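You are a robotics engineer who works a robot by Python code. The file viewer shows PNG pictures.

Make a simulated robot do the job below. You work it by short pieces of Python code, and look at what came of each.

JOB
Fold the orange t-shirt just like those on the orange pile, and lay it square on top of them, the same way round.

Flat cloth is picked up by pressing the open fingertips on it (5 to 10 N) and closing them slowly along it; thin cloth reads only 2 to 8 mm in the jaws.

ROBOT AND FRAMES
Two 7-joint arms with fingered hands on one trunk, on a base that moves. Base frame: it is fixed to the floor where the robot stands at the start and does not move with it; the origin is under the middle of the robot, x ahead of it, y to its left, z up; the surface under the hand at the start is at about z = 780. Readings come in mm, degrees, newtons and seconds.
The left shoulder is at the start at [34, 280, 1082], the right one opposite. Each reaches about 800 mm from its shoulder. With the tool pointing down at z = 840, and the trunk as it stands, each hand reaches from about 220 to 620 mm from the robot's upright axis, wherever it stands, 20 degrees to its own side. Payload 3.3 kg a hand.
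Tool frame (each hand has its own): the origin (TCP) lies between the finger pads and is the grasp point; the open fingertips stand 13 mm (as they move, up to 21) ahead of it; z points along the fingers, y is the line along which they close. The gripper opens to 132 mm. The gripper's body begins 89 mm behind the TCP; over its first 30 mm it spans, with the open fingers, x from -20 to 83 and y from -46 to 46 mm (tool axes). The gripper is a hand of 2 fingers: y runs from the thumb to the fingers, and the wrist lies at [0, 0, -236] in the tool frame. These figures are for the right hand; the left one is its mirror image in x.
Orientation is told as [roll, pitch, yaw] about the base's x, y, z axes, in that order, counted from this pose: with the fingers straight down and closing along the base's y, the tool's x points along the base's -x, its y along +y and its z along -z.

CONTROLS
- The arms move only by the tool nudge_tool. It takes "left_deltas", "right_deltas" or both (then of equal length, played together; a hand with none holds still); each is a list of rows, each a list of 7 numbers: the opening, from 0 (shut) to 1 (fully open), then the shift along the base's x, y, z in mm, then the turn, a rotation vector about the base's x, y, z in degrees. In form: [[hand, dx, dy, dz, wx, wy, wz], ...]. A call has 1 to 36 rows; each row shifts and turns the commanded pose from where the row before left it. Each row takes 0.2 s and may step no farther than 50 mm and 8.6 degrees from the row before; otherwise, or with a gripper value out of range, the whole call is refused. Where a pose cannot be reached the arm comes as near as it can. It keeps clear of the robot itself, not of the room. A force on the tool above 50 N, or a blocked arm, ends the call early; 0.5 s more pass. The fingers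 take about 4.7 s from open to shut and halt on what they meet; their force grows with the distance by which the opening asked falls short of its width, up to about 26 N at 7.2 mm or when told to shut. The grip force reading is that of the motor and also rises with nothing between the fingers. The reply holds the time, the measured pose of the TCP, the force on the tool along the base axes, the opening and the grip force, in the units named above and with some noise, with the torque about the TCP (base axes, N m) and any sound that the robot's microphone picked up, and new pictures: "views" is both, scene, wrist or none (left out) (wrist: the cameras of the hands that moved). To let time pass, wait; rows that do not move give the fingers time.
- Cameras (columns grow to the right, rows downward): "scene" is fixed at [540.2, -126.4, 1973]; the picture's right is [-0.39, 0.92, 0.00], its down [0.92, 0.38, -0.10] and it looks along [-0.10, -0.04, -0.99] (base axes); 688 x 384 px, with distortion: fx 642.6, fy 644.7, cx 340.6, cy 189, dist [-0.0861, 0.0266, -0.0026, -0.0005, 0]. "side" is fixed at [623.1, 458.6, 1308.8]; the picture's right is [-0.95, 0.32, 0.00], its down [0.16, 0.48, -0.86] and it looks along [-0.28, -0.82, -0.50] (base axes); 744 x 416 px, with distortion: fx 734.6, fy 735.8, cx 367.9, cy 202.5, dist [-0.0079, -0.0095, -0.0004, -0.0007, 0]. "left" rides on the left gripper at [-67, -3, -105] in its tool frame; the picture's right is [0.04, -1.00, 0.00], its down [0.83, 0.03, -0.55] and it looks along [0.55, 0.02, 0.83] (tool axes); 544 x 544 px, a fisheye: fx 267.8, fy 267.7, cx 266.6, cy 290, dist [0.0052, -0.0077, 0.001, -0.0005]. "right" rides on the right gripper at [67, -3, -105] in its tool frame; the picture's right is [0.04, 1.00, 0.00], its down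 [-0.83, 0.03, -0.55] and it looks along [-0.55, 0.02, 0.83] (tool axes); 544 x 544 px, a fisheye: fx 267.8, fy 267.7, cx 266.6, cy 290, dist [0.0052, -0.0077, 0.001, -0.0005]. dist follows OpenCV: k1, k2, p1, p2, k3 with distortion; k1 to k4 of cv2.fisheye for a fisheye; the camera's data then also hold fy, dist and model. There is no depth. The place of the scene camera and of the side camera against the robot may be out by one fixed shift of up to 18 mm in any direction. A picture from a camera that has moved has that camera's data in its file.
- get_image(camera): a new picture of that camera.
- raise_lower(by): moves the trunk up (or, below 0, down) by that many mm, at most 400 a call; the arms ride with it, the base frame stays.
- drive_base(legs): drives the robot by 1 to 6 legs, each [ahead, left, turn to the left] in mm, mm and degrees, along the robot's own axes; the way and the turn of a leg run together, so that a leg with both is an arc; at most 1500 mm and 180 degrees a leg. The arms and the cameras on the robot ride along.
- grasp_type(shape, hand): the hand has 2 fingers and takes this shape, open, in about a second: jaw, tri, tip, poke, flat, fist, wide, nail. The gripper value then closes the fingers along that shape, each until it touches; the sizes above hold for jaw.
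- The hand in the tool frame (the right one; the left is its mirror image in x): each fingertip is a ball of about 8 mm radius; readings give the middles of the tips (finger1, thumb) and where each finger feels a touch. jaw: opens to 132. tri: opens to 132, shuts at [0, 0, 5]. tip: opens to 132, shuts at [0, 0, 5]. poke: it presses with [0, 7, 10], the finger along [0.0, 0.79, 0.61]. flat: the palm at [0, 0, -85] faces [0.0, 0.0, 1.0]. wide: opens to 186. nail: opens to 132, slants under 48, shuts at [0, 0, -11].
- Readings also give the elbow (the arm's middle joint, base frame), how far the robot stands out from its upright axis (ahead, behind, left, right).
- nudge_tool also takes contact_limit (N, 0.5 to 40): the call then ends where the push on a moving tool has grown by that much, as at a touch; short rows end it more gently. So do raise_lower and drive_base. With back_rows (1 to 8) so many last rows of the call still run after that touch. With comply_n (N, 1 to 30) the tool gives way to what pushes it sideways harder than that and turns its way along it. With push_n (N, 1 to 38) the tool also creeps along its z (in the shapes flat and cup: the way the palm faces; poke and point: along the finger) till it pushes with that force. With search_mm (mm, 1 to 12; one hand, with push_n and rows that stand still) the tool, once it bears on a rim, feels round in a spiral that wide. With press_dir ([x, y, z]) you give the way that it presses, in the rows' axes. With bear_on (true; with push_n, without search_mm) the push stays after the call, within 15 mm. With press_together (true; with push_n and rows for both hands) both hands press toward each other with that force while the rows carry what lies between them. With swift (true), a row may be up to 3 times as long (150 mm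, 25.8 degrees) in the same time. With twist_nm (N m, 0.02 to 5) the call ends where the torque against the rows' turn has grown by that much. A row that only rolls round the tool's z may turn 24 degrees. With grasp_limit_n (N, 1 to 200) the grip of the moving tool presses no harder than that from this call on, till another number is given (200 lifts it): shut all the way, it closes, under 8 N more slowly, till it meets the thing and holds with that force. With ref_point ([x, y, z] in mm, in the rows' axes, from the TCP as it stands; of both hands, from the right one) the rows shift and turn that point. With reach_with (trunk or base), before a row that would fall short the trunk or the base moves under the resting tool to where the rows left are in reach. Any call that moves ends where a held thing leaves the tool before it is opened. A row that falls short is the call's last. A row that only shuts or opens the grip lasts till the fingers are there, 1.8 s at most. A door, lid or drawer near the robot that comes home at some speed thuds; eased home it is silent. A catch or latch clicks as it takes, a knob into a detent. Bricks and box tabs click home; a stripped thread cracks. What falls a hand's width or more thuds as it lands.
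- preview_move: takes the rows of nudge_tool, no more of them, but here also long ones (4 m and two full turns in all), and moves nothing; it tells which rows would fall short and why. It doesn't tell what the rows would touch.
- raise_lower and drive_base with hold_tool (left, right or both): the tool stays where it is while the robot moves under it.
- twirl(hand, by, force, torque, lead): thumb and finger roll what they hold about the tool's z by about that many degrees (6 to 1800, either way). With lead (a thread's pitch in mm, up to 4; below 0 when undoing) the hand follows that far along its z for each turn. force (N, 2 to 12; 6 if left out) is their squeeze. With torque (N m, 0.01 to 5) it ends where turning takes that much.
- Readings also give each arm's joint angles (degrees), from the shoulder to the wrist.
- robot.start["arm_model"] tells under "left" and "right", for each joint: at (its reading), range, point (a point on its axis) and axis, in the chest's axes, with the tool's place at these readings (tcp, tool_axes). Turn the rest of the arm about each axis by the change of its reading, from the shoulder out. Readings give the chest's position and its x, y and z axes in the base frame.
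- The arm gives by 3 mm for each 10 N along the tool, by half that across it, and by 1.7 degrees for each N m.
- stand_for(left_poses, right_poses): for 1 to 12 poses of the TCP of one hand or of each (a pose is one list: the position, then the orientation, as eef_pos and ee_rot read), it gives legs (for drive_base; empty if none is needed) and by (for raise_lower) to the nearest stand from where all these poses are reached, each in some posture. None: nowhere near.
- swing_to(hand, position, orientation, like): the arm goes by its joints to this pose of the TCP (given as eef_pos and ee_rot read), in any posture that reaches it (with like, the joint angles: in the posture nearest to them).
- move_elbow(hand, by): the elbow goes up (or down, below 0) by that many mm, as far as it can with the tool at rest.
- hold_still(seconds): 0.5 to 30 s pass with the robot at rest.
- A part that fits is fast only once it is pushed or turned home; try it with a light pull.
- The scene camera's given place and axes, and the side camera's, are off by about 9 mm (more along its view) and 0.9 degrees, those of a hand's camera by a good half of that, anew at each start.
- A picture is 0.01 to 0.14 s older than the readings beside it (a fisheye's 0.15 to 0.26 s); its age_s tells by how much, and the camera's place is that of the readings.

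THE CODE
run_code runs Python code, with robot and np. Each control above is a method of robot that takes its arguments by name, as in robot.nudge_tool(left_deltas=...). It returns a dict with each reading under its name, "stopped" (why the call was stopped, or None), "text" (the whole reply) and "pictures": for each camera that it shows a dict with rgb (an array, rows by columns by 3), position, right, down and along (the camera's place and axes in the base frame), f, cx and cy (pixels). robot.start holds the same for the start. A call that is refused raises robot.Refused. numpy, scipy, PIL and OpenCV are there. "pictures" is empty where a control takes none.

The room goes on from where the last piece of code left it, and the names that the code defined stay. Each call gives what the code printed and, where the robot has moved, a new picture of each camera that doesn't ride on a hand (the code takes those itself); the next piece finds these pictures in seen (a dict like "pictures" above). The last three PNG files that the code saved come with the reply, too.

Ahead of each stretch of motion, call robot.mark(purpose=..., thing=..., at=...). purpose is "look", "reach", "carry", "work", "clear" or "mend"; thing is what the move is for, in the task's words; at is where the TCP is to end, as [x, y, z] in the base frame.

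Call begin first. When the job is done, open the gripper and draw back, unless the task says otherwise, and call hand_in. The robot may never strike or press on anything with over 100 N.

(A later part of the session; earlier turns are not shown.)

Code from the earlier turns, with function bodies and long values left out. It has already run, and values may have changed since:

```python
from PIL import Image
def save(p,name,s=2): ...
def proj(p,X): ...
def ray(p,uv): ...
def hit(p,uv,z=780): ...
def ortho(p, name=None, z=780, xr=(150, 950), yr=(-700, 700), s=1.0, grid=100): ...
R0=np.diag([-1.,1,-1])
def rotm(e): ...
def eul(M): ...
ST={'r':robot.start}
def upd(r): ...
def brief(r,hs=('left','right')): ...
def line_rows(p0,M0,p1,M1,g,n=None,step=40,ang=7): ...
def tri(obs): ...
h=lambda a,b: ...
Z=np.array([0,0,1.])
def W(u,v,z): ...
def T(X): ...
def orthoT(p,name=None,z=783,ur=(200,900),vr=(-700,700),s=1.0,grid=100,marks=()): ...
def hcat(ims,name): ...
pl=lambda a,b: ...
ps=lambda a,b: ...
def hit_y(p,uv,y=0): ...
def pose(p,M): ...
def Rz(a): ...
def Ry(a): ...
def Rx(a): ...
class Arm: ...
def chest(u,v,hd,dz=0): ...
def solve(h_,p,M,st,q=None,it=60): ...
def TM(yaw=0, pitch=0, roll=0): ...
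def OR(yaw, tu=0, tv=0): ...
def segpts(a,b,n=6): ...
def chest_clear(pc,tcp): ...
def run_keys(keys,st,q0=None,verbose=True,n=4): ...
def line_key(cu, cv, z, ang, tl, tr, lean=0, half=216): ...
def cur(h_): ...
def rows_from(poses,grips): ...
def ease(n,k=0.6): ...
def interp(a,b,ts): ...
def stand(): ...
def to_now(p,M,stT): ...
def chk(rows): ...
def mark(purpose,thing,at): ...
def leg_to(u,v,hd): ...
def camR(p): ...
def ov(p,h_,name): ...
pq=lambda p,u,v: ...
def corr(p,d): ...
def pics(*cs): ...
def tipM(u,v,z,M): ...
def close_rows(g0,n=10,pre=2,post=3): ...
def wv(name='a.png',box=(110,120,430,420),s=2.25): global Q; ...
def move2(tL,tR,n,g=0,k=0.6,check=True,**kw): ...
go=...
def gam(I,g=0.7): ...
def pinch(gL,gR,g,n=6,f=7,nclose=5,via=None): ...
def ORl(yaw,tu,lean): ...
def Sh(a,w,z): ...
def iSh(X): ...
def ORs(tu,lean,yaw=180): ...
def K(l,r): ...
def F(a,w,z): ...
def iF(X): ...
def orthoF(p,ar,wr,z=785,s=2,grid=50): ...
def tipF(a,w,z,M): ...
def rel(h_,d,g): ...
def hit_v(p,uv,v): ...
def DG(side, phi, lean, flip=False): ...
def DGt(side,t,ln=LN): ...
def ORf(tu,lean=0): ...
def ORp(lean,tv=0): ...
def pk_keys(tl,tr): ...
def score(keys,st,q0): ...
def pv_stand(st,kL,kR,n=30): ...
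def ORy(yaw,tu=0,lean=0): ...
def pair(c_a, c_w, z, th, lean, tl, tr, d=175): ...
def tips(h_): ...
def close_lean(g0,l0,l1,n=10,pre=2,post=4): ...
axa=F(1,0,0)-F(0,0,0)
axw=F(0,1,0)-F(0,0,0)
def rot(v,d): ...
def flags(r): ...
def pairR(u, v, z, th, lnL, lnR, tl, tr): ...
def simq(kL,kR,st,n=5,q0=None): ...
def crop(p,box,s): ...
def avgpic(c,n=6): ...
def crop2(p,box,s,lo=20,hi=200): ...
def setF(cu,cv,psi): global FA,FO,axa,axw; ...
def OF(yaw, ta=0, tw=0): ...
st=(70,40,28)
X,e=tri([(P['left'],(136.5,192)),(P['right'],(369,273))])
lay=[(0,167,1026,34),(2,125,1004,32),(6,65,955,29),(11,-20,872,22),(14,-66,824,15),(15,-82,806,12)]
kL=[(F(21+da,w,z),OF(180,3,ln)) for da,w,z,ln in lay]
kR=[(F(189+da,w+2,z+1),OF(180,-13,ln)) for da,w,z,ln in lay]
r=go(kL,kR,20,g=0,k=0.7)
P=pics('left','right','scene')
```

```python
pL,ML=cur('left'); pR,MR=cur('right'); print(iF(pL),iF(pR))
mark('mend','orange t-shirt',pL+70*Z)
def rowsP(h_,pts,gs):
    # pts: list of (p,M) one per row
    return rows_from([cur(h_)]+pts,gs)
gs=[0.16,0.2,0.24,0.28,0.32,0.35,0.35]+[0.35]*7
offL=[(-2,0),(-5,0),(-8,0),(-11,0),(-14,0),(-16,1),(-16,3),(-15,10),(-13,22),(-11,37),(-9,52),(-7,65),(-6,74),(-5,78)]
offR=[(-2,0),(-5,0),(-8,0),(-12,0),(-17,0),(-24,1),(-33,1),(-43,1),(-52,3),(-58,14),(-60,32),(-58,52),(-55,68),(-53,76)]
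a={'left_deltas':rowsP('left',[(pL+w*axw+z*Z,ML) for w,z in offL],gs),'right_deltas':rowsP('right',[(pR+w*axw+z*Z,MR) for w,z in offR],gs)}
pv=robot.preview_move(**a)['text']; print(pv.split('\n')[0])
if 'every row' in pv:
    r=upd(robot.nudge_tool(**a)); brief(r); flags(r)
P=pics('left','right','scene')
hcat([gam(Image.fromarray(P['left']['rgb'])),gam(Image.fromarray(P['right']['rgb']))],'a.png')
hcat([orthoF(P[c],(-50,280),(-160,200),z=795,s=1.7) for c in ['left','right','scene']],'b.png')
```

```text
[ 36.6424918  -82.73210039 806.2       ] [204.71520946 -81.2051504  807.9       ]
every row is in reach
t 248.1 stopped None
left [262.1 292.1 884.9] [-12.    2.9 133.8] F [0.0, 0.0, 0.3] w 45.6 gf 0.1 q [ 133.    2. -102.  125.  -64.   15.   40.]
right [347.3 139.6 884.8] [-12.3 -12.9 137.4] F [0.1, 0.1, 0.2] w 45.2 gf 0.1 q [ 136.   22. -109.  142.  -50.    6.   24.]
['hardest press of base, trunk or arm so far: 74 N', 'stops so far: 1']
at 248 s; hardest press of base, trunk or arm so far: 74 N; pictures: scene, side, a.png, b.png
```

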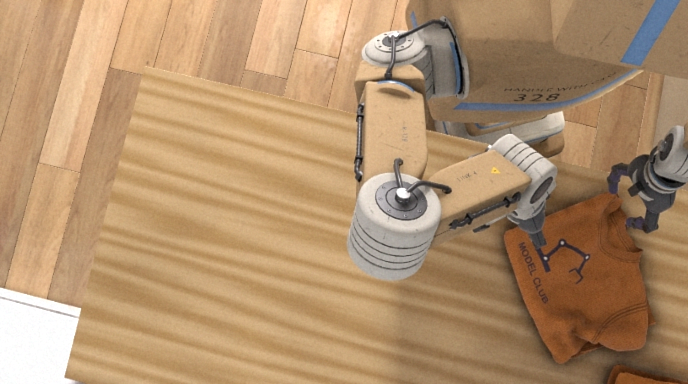

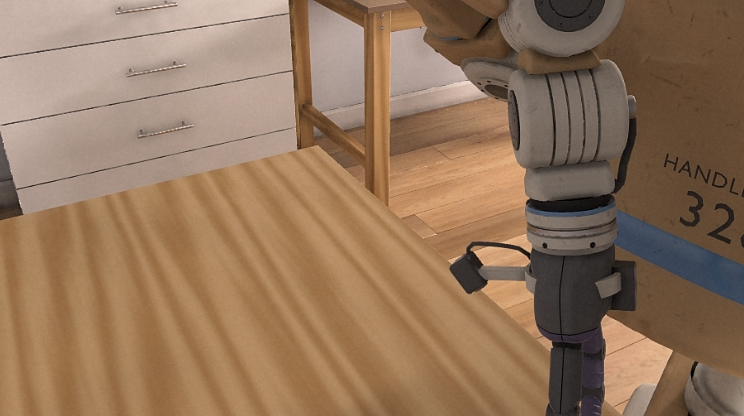

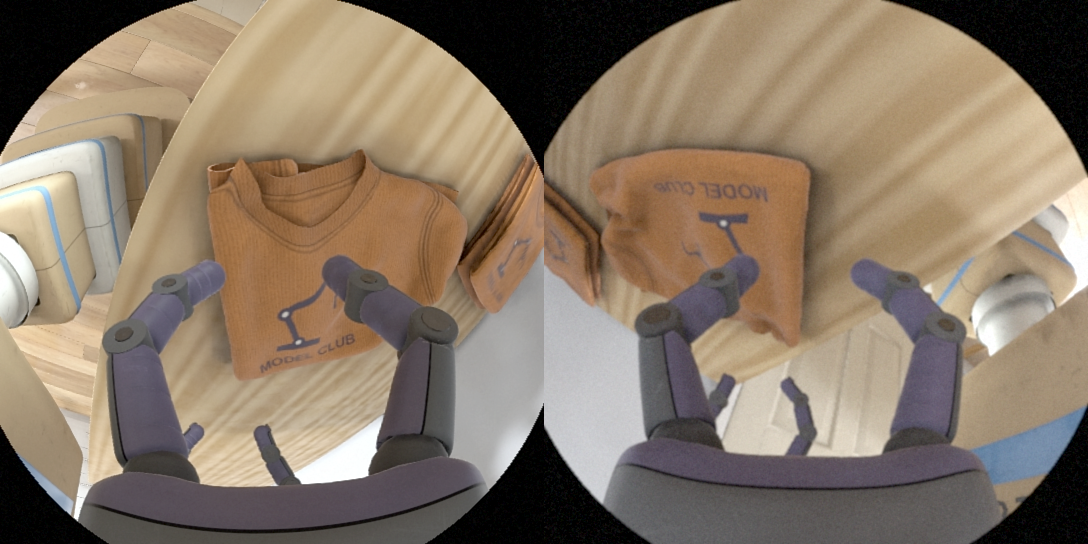

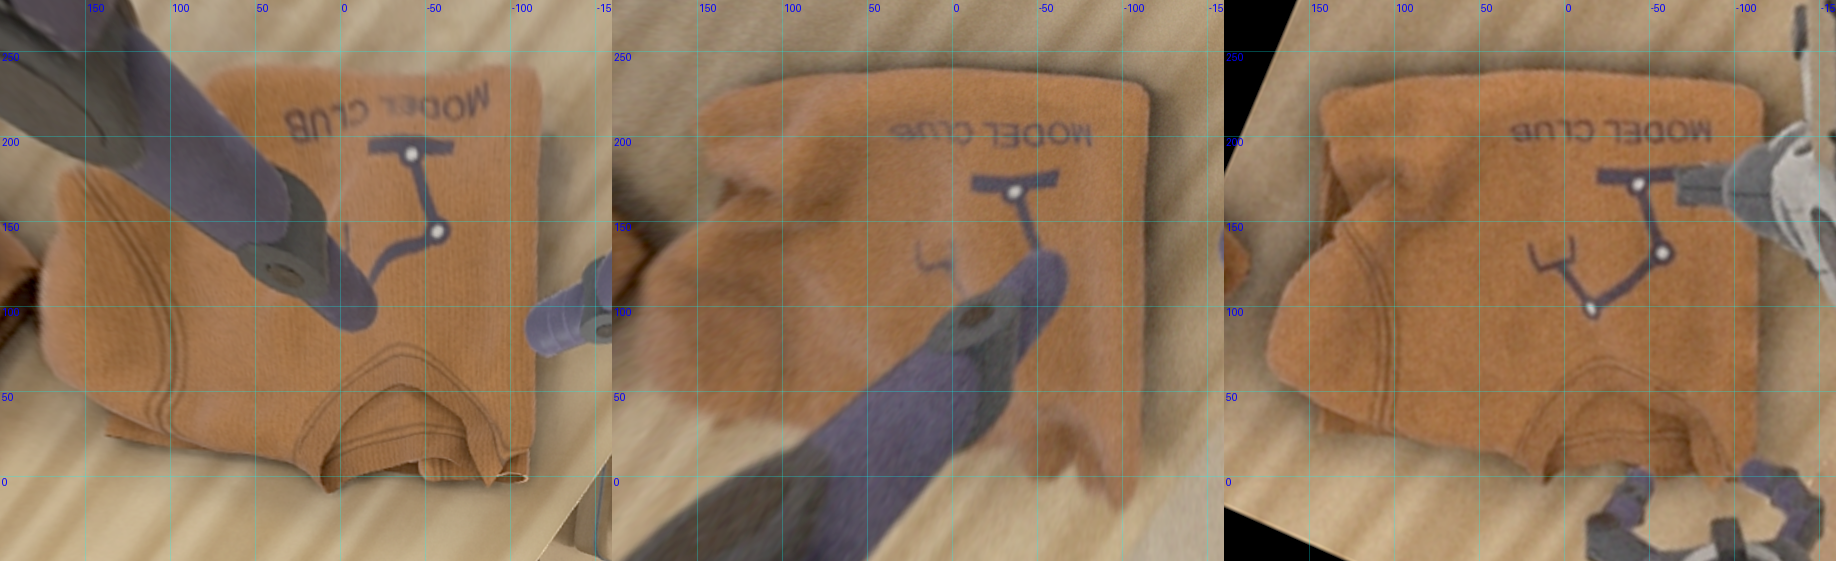

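```python
def OT(az,side,fw=0):
    # closing axis (tool y) horizontal at table azimuth az; fingers lean by 'side' toward az+90 and by 'fw' toward az
    return Rz(9.6+az)@Rx(side)@Ry(-fw)@Rz(-90)@R0
def OT2(az,side,fw=0): return Rz(9.6+az)@Rx(side)@Ry(-fw)@Rz(90)@R0
def camside(h_,M): return T(M[:,0]*(1 if h_=='right' else -1)).round(2)
print('L',camside('left',OT(-30,0)),camside('left',OT2(-30,0)),'R',camside('right',OT(-30,0)),camside('right',OT2(-30,0)))
print('now',camside('left',cur('left')[1]),camside('right',cur('right')[1]),T(cur('left')[1][:,1]).round(2),T(OT2(-30,0)[:,1]).round(2))
def ev(h_,p,M,st,q=None):
    q=np.array(ST['r'][h_+'_joint angles']) if q is None else q
    q,e1,e2,pts,pc=solve(h_,p,M,tuple(st)+(0,),q,60)
    return q,e1+5*e2,T(pts[3])
for st in [(-40,220,0),(0,200,0),(0,220,-10),(30,200,-10),(20,170,5),(40,180,0)]:
    print(st)
    for h_,p,M in [('right',F(38,-100,800),OT2(-35,25)),('left',F(35,75,800),OT2(-35,-15))]:
        q,e,el=ev(h_,p,M,st); print('  ',h_[0],q.round(),round(e),el.round())
for st in [(90,20,-15),(100,40,-10),(100,0,-5),(90,60,-20)]:
    print(st)
    for h_,p,M in [('right',F(445,-100,805),OT2(-35,28,15)),('left',F(448,75,805),OT2(-35,0,35)),('left',F(380,250,795),OT2(-90,40,0)),('left',F(370,-60,815),OT2(-70,20,30)),('left',F(25,135,795),OT2(-100,0,0))]:
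        q,e,el=ev(h_,p,M,st); print('  ',h_[0],T(p).round(),q.round(),round(e),el.round())
```

```text
L [-0.5  -0.87 -0.  ] [ 0.5   0.87 -0.  ] R [0.5  0.87 0.  ] [-0.5  -0.87  0.  ]
now [-0.56  0.83 -0.05] [ 0.6  -0.77 -0.22] [-0.8  -0.56 -0.21] [-0.87  0.5   0.  ]
(-40, 220, 0)
   r [ 113.    2. -111.  117.  -51.  -14.   58.] 0 [ 274.  -42. 1166.]
   l [ 108.    2. -126.   55.  -61.   46.  -66.] 0 [ 282.  487. 1136.]
(0, 200, 0)
   r [ 111.   -5. -106.  120.  -58.  -17.   68.] 0 [ 312.  -31. 1158.]
   l [ 112.   14. -122.   77.  -58.   36.  -57.] 0 [ 314.  524. 1154.]
(0, 220, -10)
   r [ 108.   -6. -103.  114.  -57.  -14.   54.] 0 [ 271.  -53. 1143.]
   l [ 114.   28. -121.   94.  -57.   27.  -47.] 0 [ 356.  559. 1159.]
(30, 200, -10)
   r [ 108.  -12. -101.  116.  -60.  -16.   62.] 0 [ 299.  -44. 1143.]
   l [ 115.   35. -120.  105.  -57.   23.  -44.] 0 [ 375.  570. 1161.]
(20, 170, 5)
   r [ 112.  -10. -105.  122.  -61.  -18.   80.] 0 [ 341.   -7. 1164.]
   l [ 112.   12. -122.   77.  -58.   36.  -61.] 0 [ 306.  512. 1156.]
(40, 180, 0)
   r [ 112.  -13. -103.  122.  -62.  -19.   79.] 0 [ 341.  -10. 1161.]
   l [ 114.   22. -120.   93.  -57.   29.  -51.] 0 [ 342.  546. 1162.]
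(90, 20, -15)
   r [532. -98. 805.] [ 111.    5. -116.  101.  -45.  -14.   28.] 0 [ 324. -335. 1154.]
   l [677.   0. 805.] [ 107.   19. -119.   89.  -43.  -14.  -41.] 0 [ 483.  279. 1134.]
   l [781. 156. 795.] [ 103.   26. -120.   75.  -50.  -22. -117.] 0 [ 485.  313. 1109.]
   l [521. -13. 815.] [ 116.   12. -119.  123.  -54.  -30.  -45.] 0 [ 470.  247. 1176.]
   l [483. 381. 795.] [ 135.   76. -134.  122.  -82.    6. -132.] 0 [ 347.  527. 1126.]
(100, 40, -10)
   r [532. -98. 805.] [ 112.   15. -117.  111.  -46.  -19.   32.] 0 [ 350. -341. 1159.]
   l [677.   0. 805.] [ 107.    8. -119.   80.  -42.  -10.  -41.] 0 [ 469.  275. 1132.]
   l [781. 156. 795.] [ 101.   14. -120.   66.  -49.  -18. -117.] 0 [ 474.  307. 1105.]
   l [521. -13. 815.] [ 116.    4. -117.  116.  -51.  -26.  -47.] 0 [ 454.  254. 1177.]
   l [483. 381. 795.] [ 129.   63. -131.  121.  -74.    8. -126.] 0 [ 358.  532. 1151.]
(100, 0, -5)
   r [532. -98. 805.] [ 113.   12. -118.  114.  -50.  -21.   42.] 0 [ 384. -341. 1166.]
   l [677.   0. 805.] [ 106.    8. -119.   79.  -40.   -7.  -47.] 0 [ 447.  266. 1130.]
   l [781. 156. 795.] [ 100.   12. -120.   61.  -46.  -15. -124.] 0 [ 450.  288. 1100.]
   l [521. -13. 815.] [ 116.    7. -118.  117.  -47.  -26.  -55.] 0 [ 435.  262. 1176.]
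   l [483. 381. 795.] [ 126.   60. -131.  112.  -73.   10. -137.] 0 [ 329.  502. 1154.]
(90, 60, -20)
   r [532. -98. 805.] [ 110.    7. -116.   97.  -42.  -10.   19.] 0 [ 291. -321. 1149.]
   l [677.   0. 805.] [ 108.   19. -119.   90.  -46.  -16.  -36.] 0 [ 504.  283. 1135.]
   l [781. 156. 795.] [ 104.   28. -120.   79.  -54.  -25. -110.] 0 [ 508.  325. 1112.]
   l [521. -13. 815.] [ 117.    8. -120.  121.  -56.  -29.  -36.] 0 [ 481.  233. 1183.]
   l [483. 381. 795.] [ 143.   78. -141.  131.  -82.    5. -121.] 0 [ 378.  551. 1127.]
at 248 s; hardest press of base, trunk or arm so far: 74 N; pictures: none, as the robot has not moved
```

```python
stA=(-40,220,-3)
gR=tipF(44,-99,828,OT2(-40,24)); gL=tipF(44,75,828,OT2(-40,-14))
print(pv_stand(stA,[gL],[gR]).split('\nleft fing')[0])
for h_,g in (('left',gL),('right',gR)):
    q,e,el=ev(h_,g[0]-30*Z,g[1],stA); print(h_,q.round(),round(e),el.round())
mark('mend','orange t-shirt',gR[0])
lg=leg_to(*stA); print(lg)
r=upd(robot.drive_base(legs=[lg])); brief(r); flags(r); print(stand())
print(iF(cur('left')[0]),iF(cur('right')[0]))
if r['stopped'] is None:
    r=go([gL],[gR],14,g=(0.155,0.2),k=0.6); flags(r)
P=pics('left','right','scene')
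hcat([gam(Image.fromarray(P['left']['rgb'])),gam(Image.fromarray(P['right']['rgb']))],'a.png')
hcat([orthoF(P['left'],(-30,150),(0,190),z=792,s=3.5,grid=25),orthoF(P['right'],(-30,150),(-150,20),z=797,s=3.5,grid=25)],'b.png')
```

```text
every row is in reach
left [ 109.    4. -127.   57.  -62.   45.  -69.] 0 [ 295.  481. 1142.]
right [ 112.   -1. -109.  114.  -54.  -12.   61.] 0 [ 260.  -44. 1163.]
[-66.08583885570937, 205.41434540981535, -31.0]
t 250.1 stopped None
left [222.3 314.6 884.4] [-12.    2.9 103. ] F [0.0, 0.1, 0.3] w 45.6 gf 0.0 q [ 133.    2. -102.  125.  -64.   15.   40.]
right [217.2 139.8 884.1] [-12.3 -12.9 106.6] F [0.4, 0.1, 0.1] w 45.2 gf 0.1 q [ 136.   22. -109.  142.  -50.    6.   24.]
['hardest press of base, trunk or arm so far: 74 N', 'stops so far: 1']
(np.float64(-41.6419475383342), np.float64(219.11302609661212), -2.3999999999999995, 0.0)
[  -7.7124967  -100.36629998  884.4       ] [ 113.16867557 -226.73398648  884.1       ]
t 254.1 stopped None
left [382.7 402.  833.3] [ 0.1 14.  59.8] F [0.6, -0.2, 0.1] w 21.2 gf 0.0 q [ 117.    4. -134.   64.  -52.   51.  -60.]
right [257.8 277.1 832.5] [  0.  -24.   59.6] F [0.0, 0.5, 0.2] w 26.4 gf 0.0 q [ 121.   -1. -110.  117.  -50.   -7.   66.]
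['hardest press of base, trunk or arm so far: 74 N', 'stops so far: 1']
at 254 s; hardest press of base, trunk or arm so far: 74 N; pictures: scene, side, a.png, b.png
```

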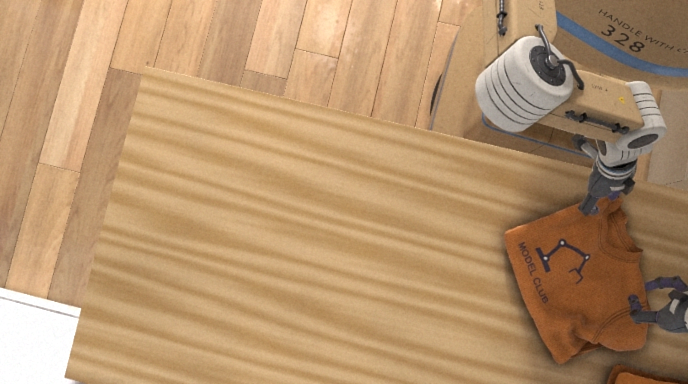

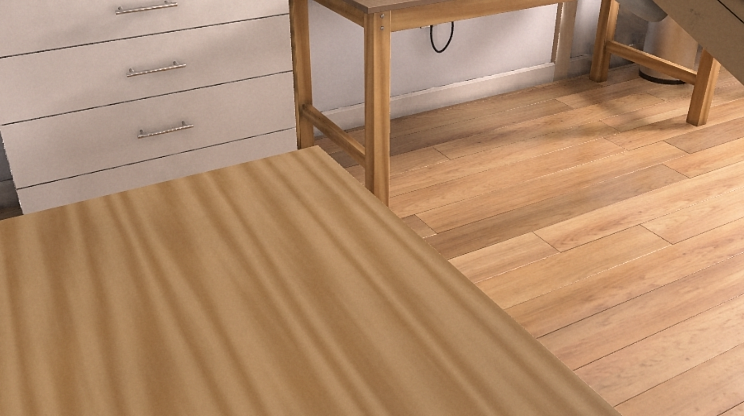

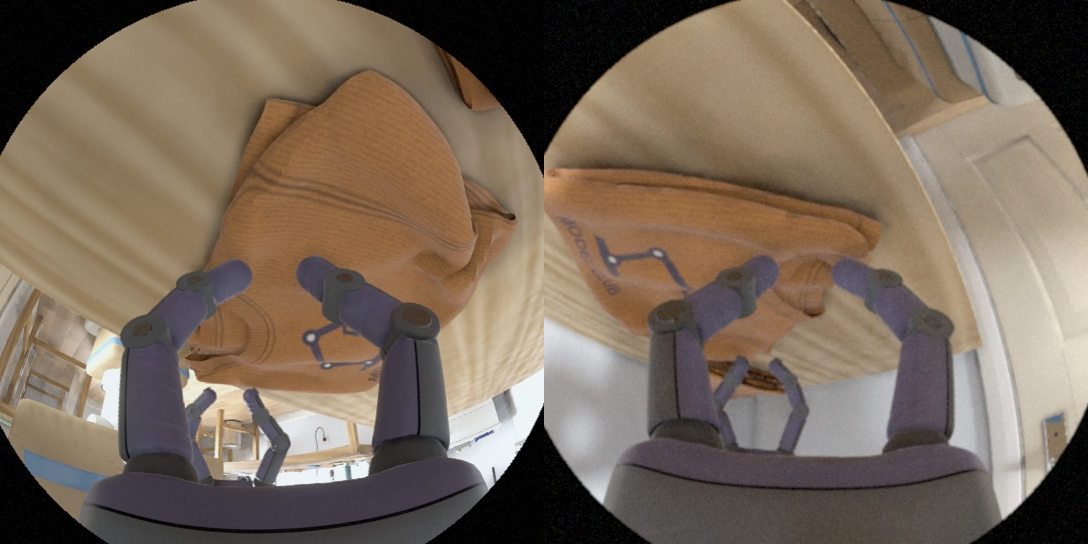

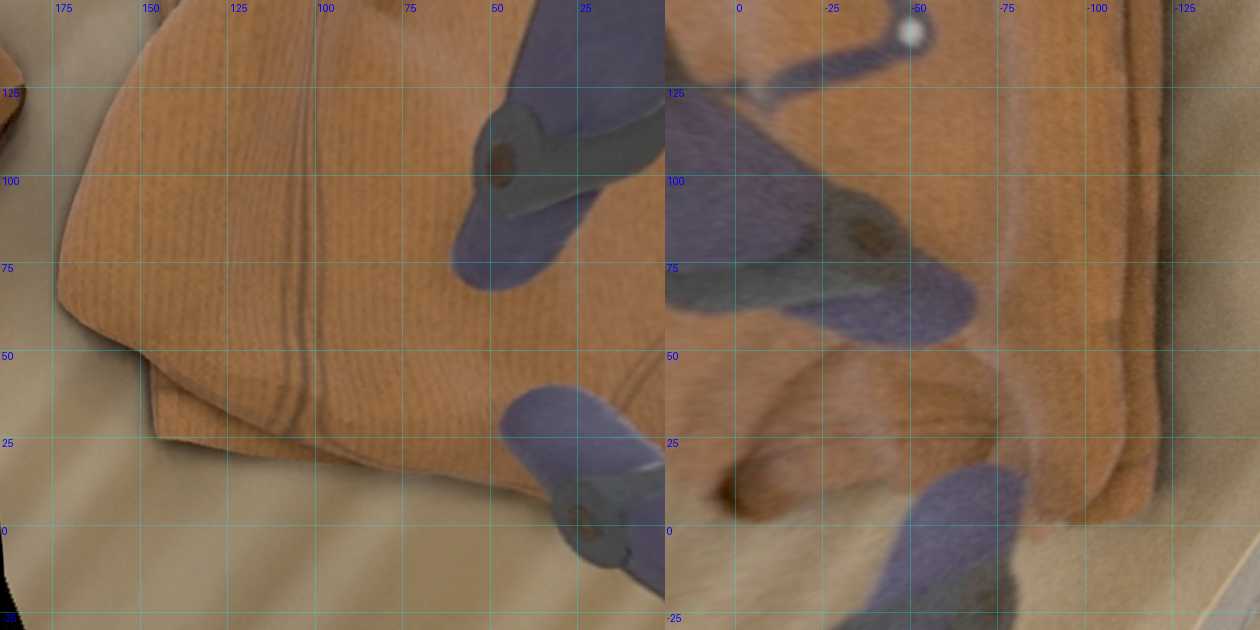

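```python
gR=tipF(43,-97,803,OT2(-40,24)); gL=tipF(42,75,797,OT2(-40,-14))
r=go([gL],[gR],4,g=(0.155,0.2),k=0.8)
a={'left_deltas':close_rows(0.155,4,pre=6,post=3),'right_deltas':close_rows(0.2,4,pre=6,post=3)}
r=upd(robot.nudge_tool(**a,push_n=5,press_dir=[0,0,-1])); brief(r); flags(r); print(tips('left'),tips('right'))
wv('a.png',box=(100,100,440,420),s=2.2)
```

```text
t 255.3 stopped None
left [383.  402.8 801.3] [ 0.2 14.  59.8] F [0.5, -0.1, 0.1] w 21.2 gf 0.0 q [ 113.    4. -134.   64.  -50.   48.  -59.]
right [258.9 279.3 807.7] [  0.  -24.   59.6] F [-0.5, 0.3, 1.0] w 26.4 gf 0.0 q [ 117.   -3. -112.  115.  -49.  -10.   64.]
t 259.6 stopped None
left [383.  402.7 794.4] [ 0.  14.  59.3] F [0.2, 0.5, 5.9] w 5.1 gf 26.0 q [ 112.    4. -134.   63.  -49.   47.  -60.]
right [259.  278.6 799.3] [ -0.1 -24.   59.6] F [0.2, -0.3, 4.2] w 9.0 gf 25.7 q [ 116.   -3. -113.  115.  -49.  -12.   63.]
['hardest press of base, trunk or arm so far: 74 N', 'stops so far: 1']
[array([ 40.1,  75.1, 793.9]), array([ 49.6,  77.4, 792.4])] [array([ 37.6, -99.5, 797. ]), array([ 51.8, -95.5, 796.9])]
at 260 s; hardest press of base, trunk or arm so far: 74 N; pictures: scene, side, a.png
```

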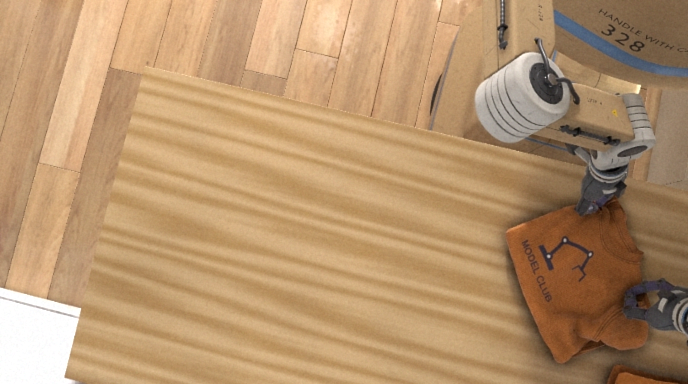

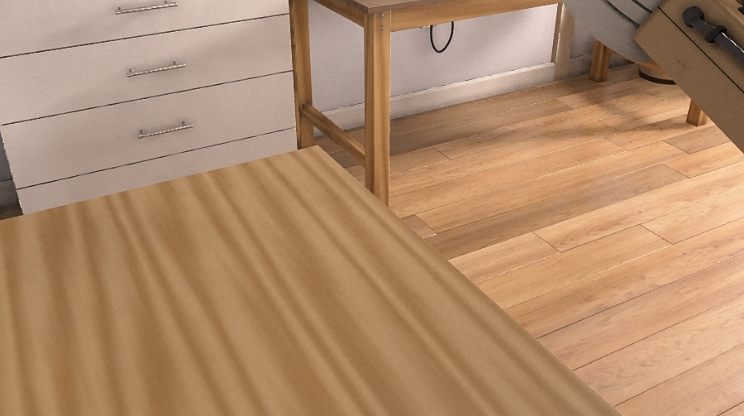

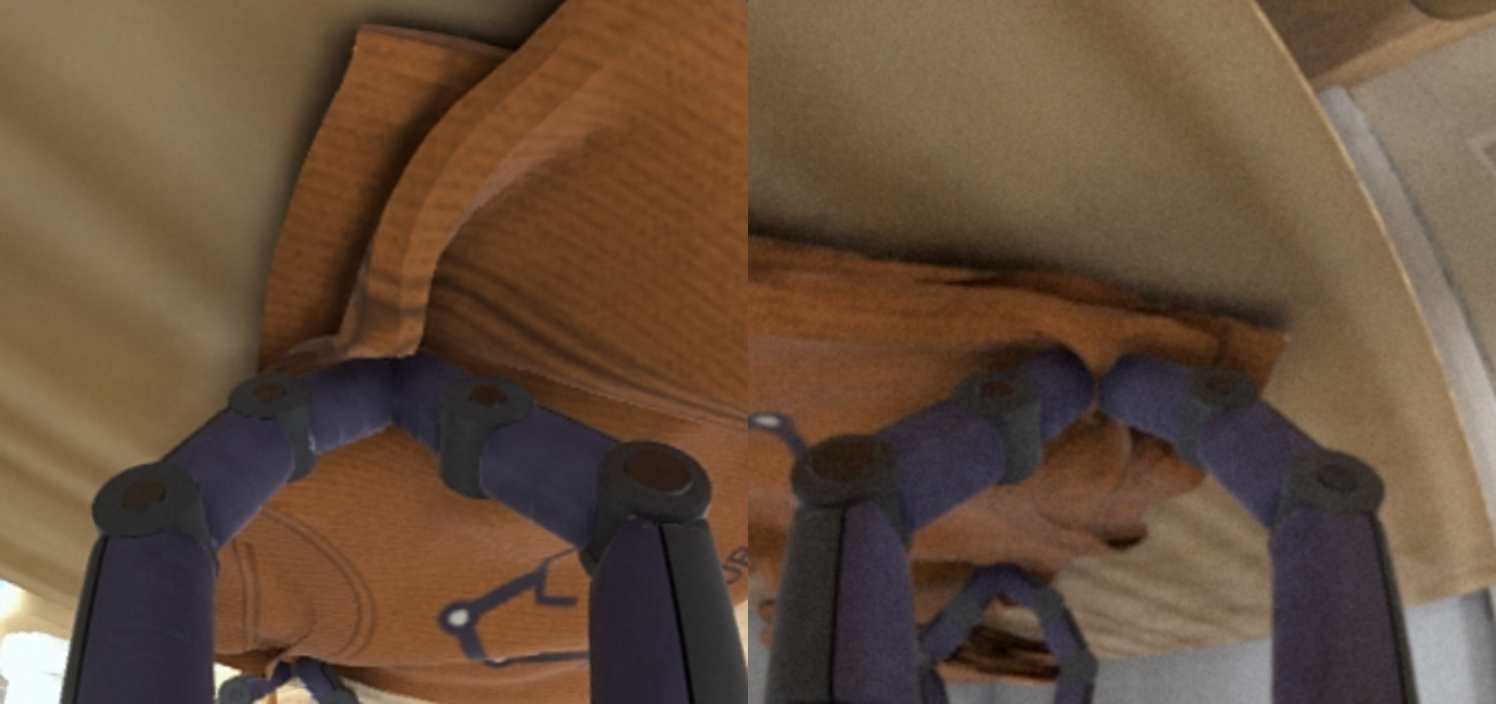

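```python
pL,ML=cur('left'); pR,MR=cur('right')
mark('mend','orange t-shirt',F(445,-97,810))
r=go([(pL+6*axa+20*Z,ML),(pL+25*axa+50*Z,ML)],[(pR+6*axa+20*Z,MR),(pR+25*axa+50*Z,MR)],6,g=0,k=0.8); flags(r)
wv('a.png',box=(60,60,480,460),s=1.8)
```

```text
t 261.0 stopped stopped in row 4 (left hand): the held thing left the tool; the commanded pose is now the measured one
left [392.3 394.  825.4] [ 0.1 14.  59.3] F [0.7, -0.1, -0.2] w 0.0 gf 3.2 q [ 114.    1. -134.   57.  -54.   52.  -63.]
right [267.3 270.  830.9] [  0.  -24.   59.6] F [0.3, 0.4, 0.4] w 8.8 gf 26.3 q [ 120.    1. -110.  116.  -50.   -6.   63.]
['hardest press of base, trunk or arm so far: 74 N', 'stops so far: 1', 'stopped in row 4 (left hand): the held thing left the tool; the commanded pose is now the measured one']
at 261 s; hardest press of base, trunk or arm so far: 74 N; pictures: scene, side, a.png
```

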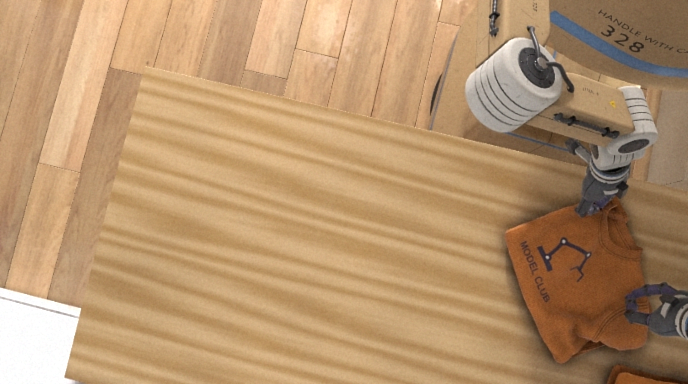

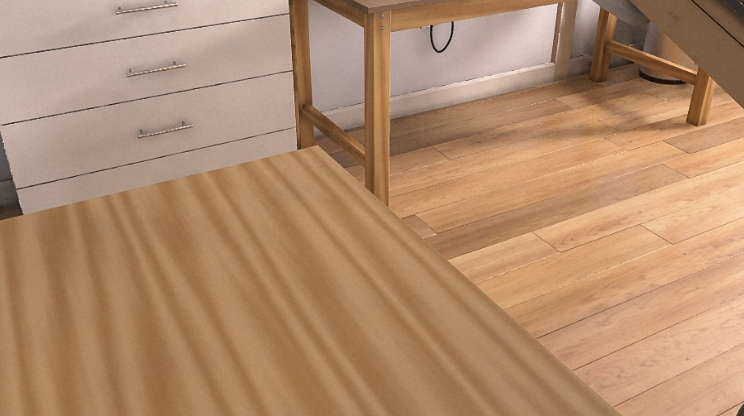

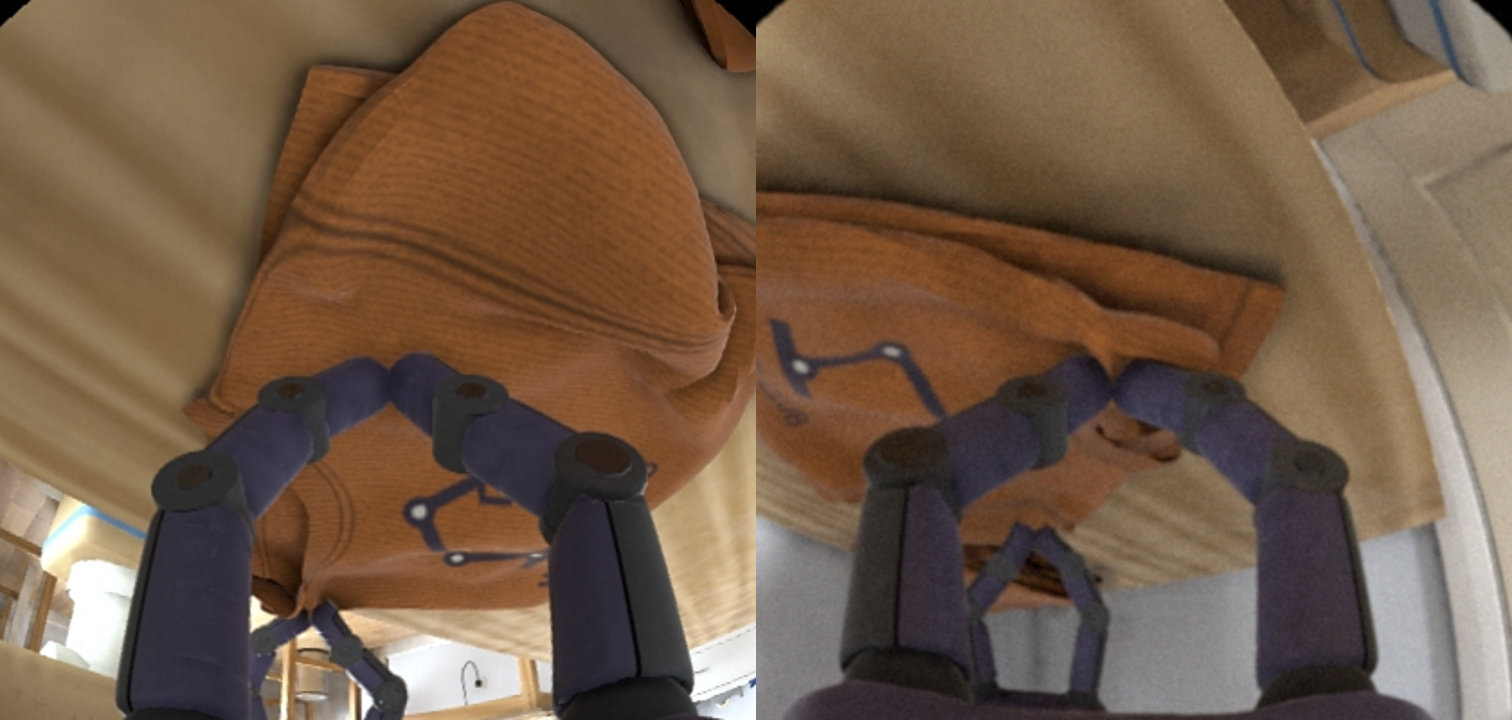

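```python
P=pics('left'); orthoF(P['left'],(-30,150),(0,190),z=792,s=3.5,grid=25).save('b.png')
gL=tipF(48,72,797,OT2(-42,-8))
mark('mend','orange t-shirt',gL[0])
pL,ML=cur('left')
r=go([(pL-4*Z-2*axa,ML),gL],None,7,g=0.235,k=0.8)
r=upd(robot.nudge_tool(left_deltas=close_rows(0.235,5,pre=5,post=3),push_n=5,press_dir=[0,0,-1])); brief(r); flags(r); print(tips('left'),tips('right'))
wv('a.png',box=(100,100,440,420),s=2.2)
```

```text
t 262.7 stopped None
left [384.6 396.4 802.1] [ 0.   8.3 57.6] F [0.3, 0.0, 0.0] w 30.9 gf 0.0 q [ 114.    2. -131.   65.  -55.   42.  -61.]
right [267.4 269.8 830.7] [  0.  -24.   59.6] F [0.2, 0.5, 0.0] w 8.8 gf 25.5 q [ 120.    1. -110.  116.  -50.   -6.   63.]
t 267.2 stopped None
left [384.6 396.2 794.4] [-0.4  7.9 57.6] F [1.3, -0.6, 6.3] w 12.6 gf 25.8 q [ 113.    2. -131.   66.  -54.   40.  -60.]
right [267.3 269.8 830.7] [  0.  -24.   59.6] F [0.3, 0.2, 0.2] w 8.8 gf 26.2 q [ 120.    1. -110.  116.  -50.   -6.   63.]
['hardest press of base, trunk or arm so far: 74 N', 'stops so far: 1']
[array([ 40.7,  70.6, 792.3]), array([ 58.3,  74. , 792. ])] [array([ 49.7, -99.8, 828.4]), array([ 63.9, -95.8, 828.3])]
at 267 s; hardest press of base, trunk or arm so far: 74 N; pictures: scene, side, b.png, a.png
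```

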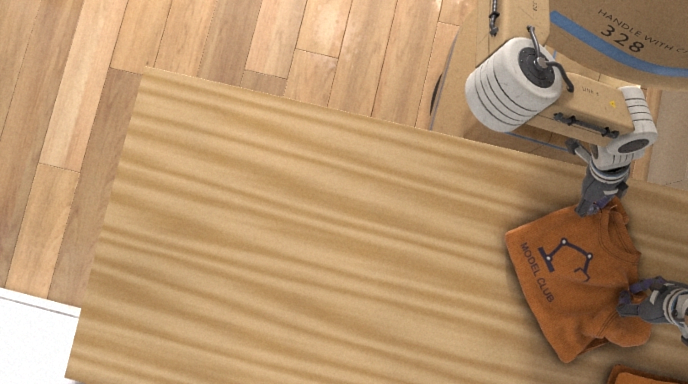

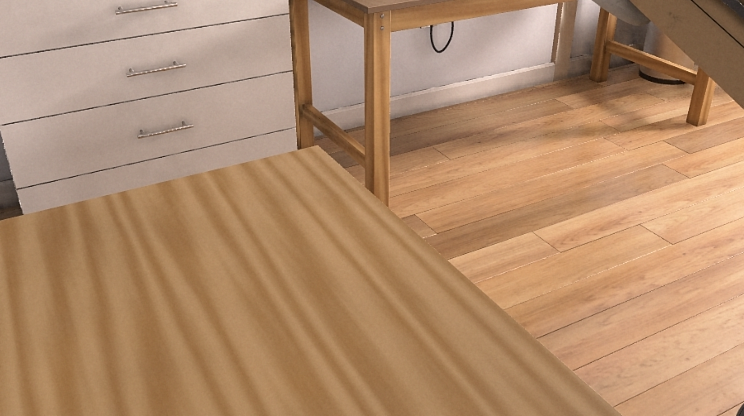

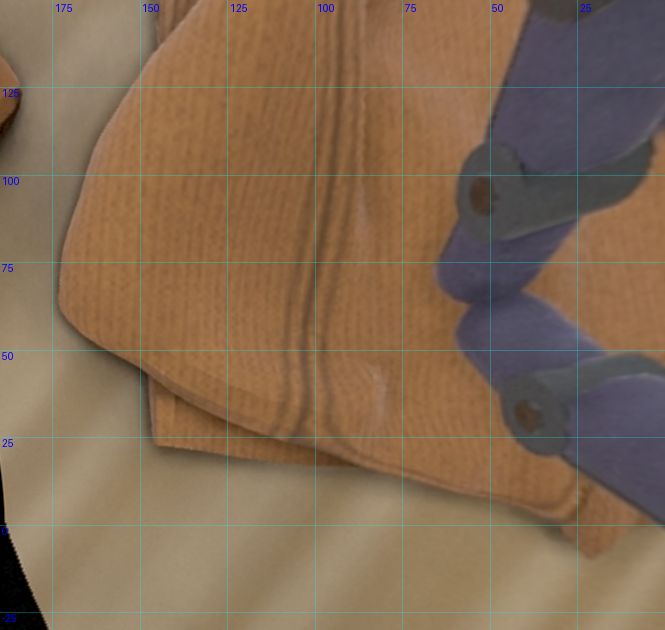

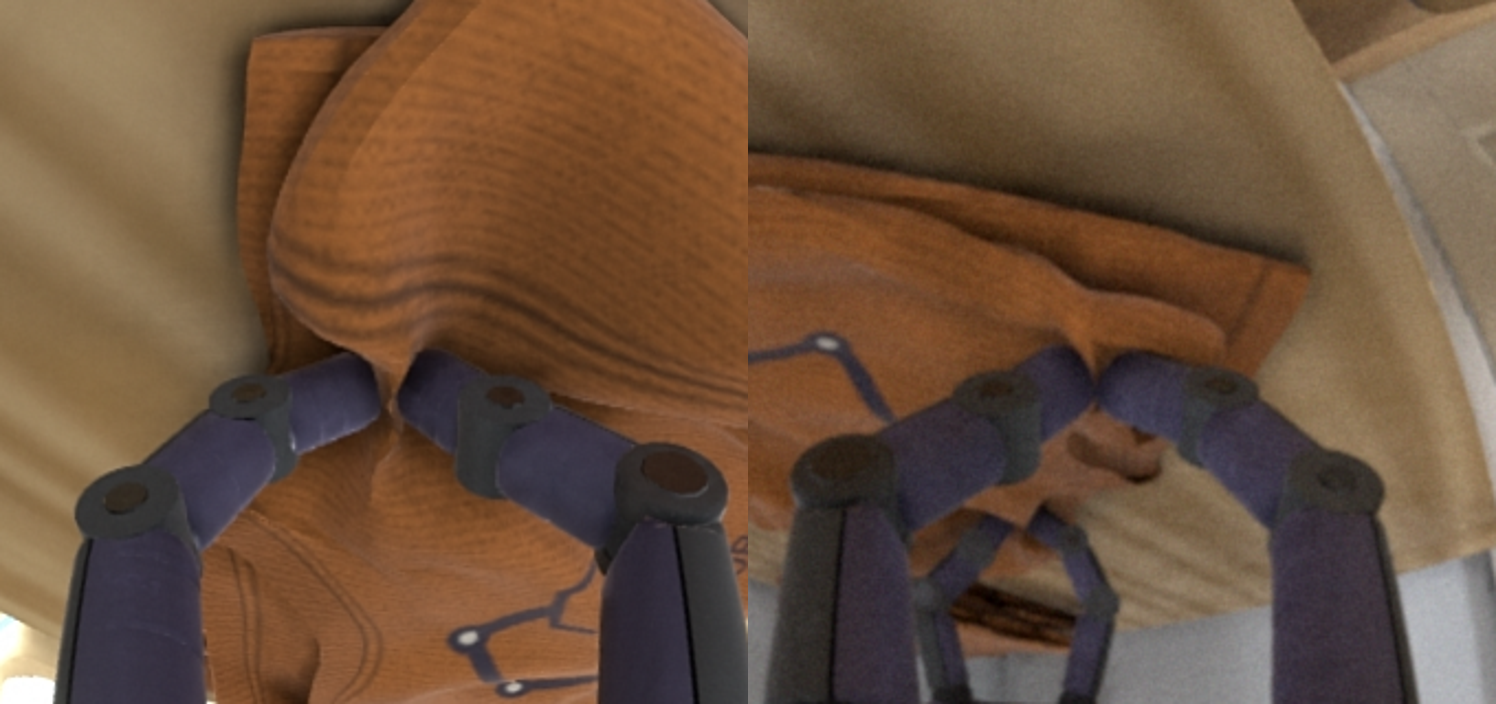

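```python
pL,ML=cur('left'); pR,MR=cur('right')
r=go([(pL+4*axa+20*Z,ML),(pL+18*axa+46*Z,ML)],[(pR+3*axa+5*Z,MR),(pR+8*axa+12*Z,MR)],6,g=0,k=0.8); flags(r)
wv('a.png',box=(60,60,480,460),s=1.8)
```

```text
t 269.1 stopped None
left [397.1 383.7 838.8] [-0.2  7.9 57.5] F [0.3, -0.2, -0.3] w 12.4 gf 26.0 q [ 116.   -3. -131.   58.  -60.   48.  -65.]
right [272.8 264.1 842.8] [  0.  -24.   59.6] F [-0.8, 0.3, 0.0] w 8.8 gf 25.8 q [ 122.    3. -109.  117.  -50.   -4.   62.]
['hardest press of base, trunk or arm so far: 74 N', 'stops so far: 1']
at 269 s; hardest press of base, trunk or arm so far: 74 N; pictures: scene, side, a.png
```

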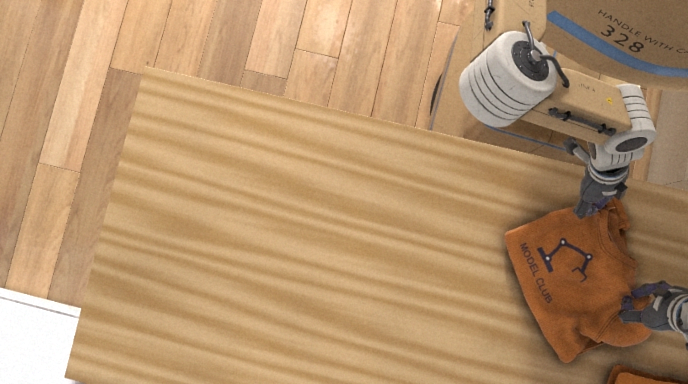

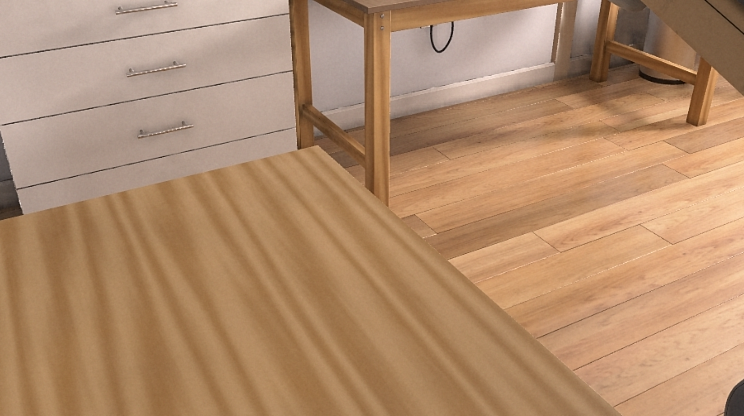

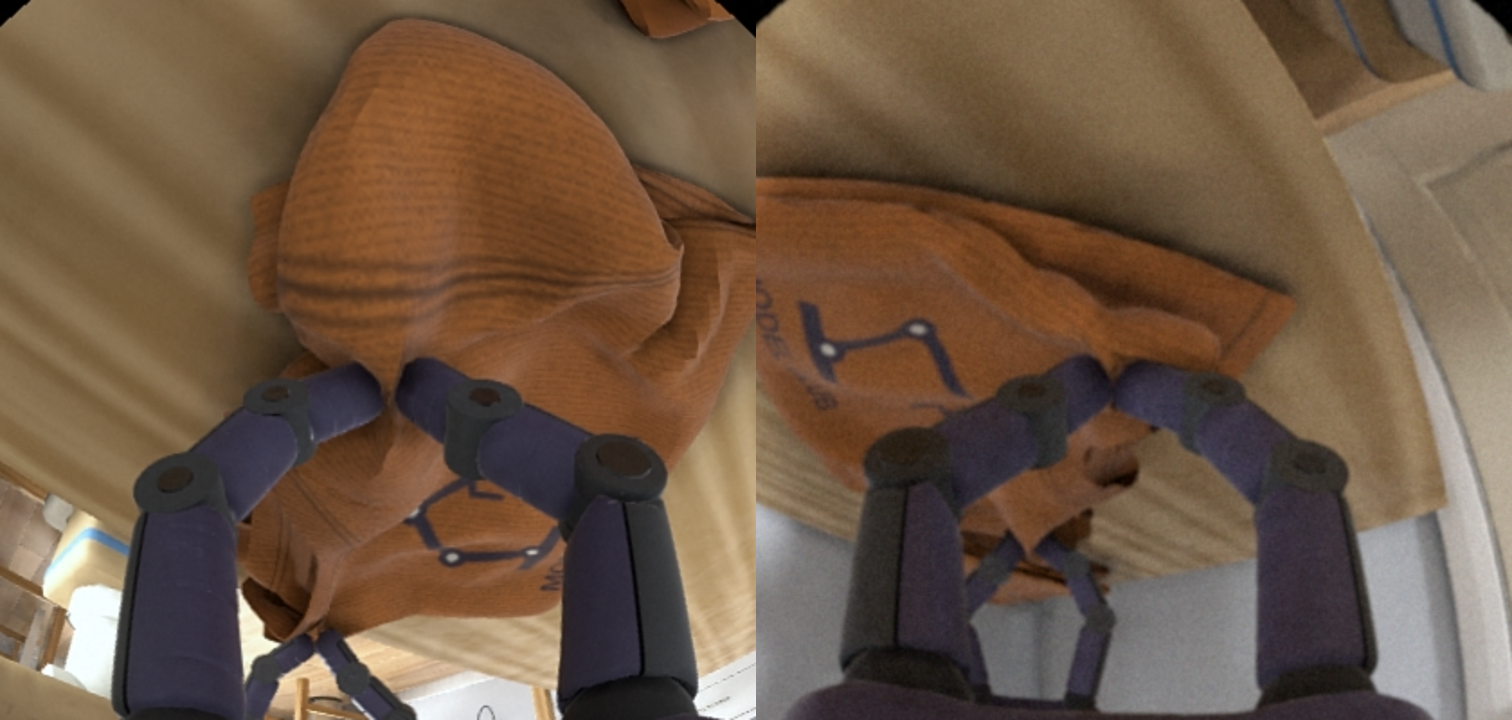

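```python
P=pics('left','right','scene')
hcat([orthoF(P[c],(-30,260),(-150,200),z=785,s=1.8,grid=50) for c in ['left','right','scene']],'a.png')
hcat([crop2(P['left'],(150,130,330,440),3.4,hi=190),crop2(P['right'],(170,230,350,420),5,hi=190)],'b.png')
print(iF(cur('left')[0]),iF(cur('right')[0]))
```

```text
[ 65.82285718  72.61462882 838.8       ] [ 63.7035478  -99.86771384 842.8       ]
at 269 s; hardest press of base, trunk or arm so far: 74 N; pictures: a.png, b.png
```

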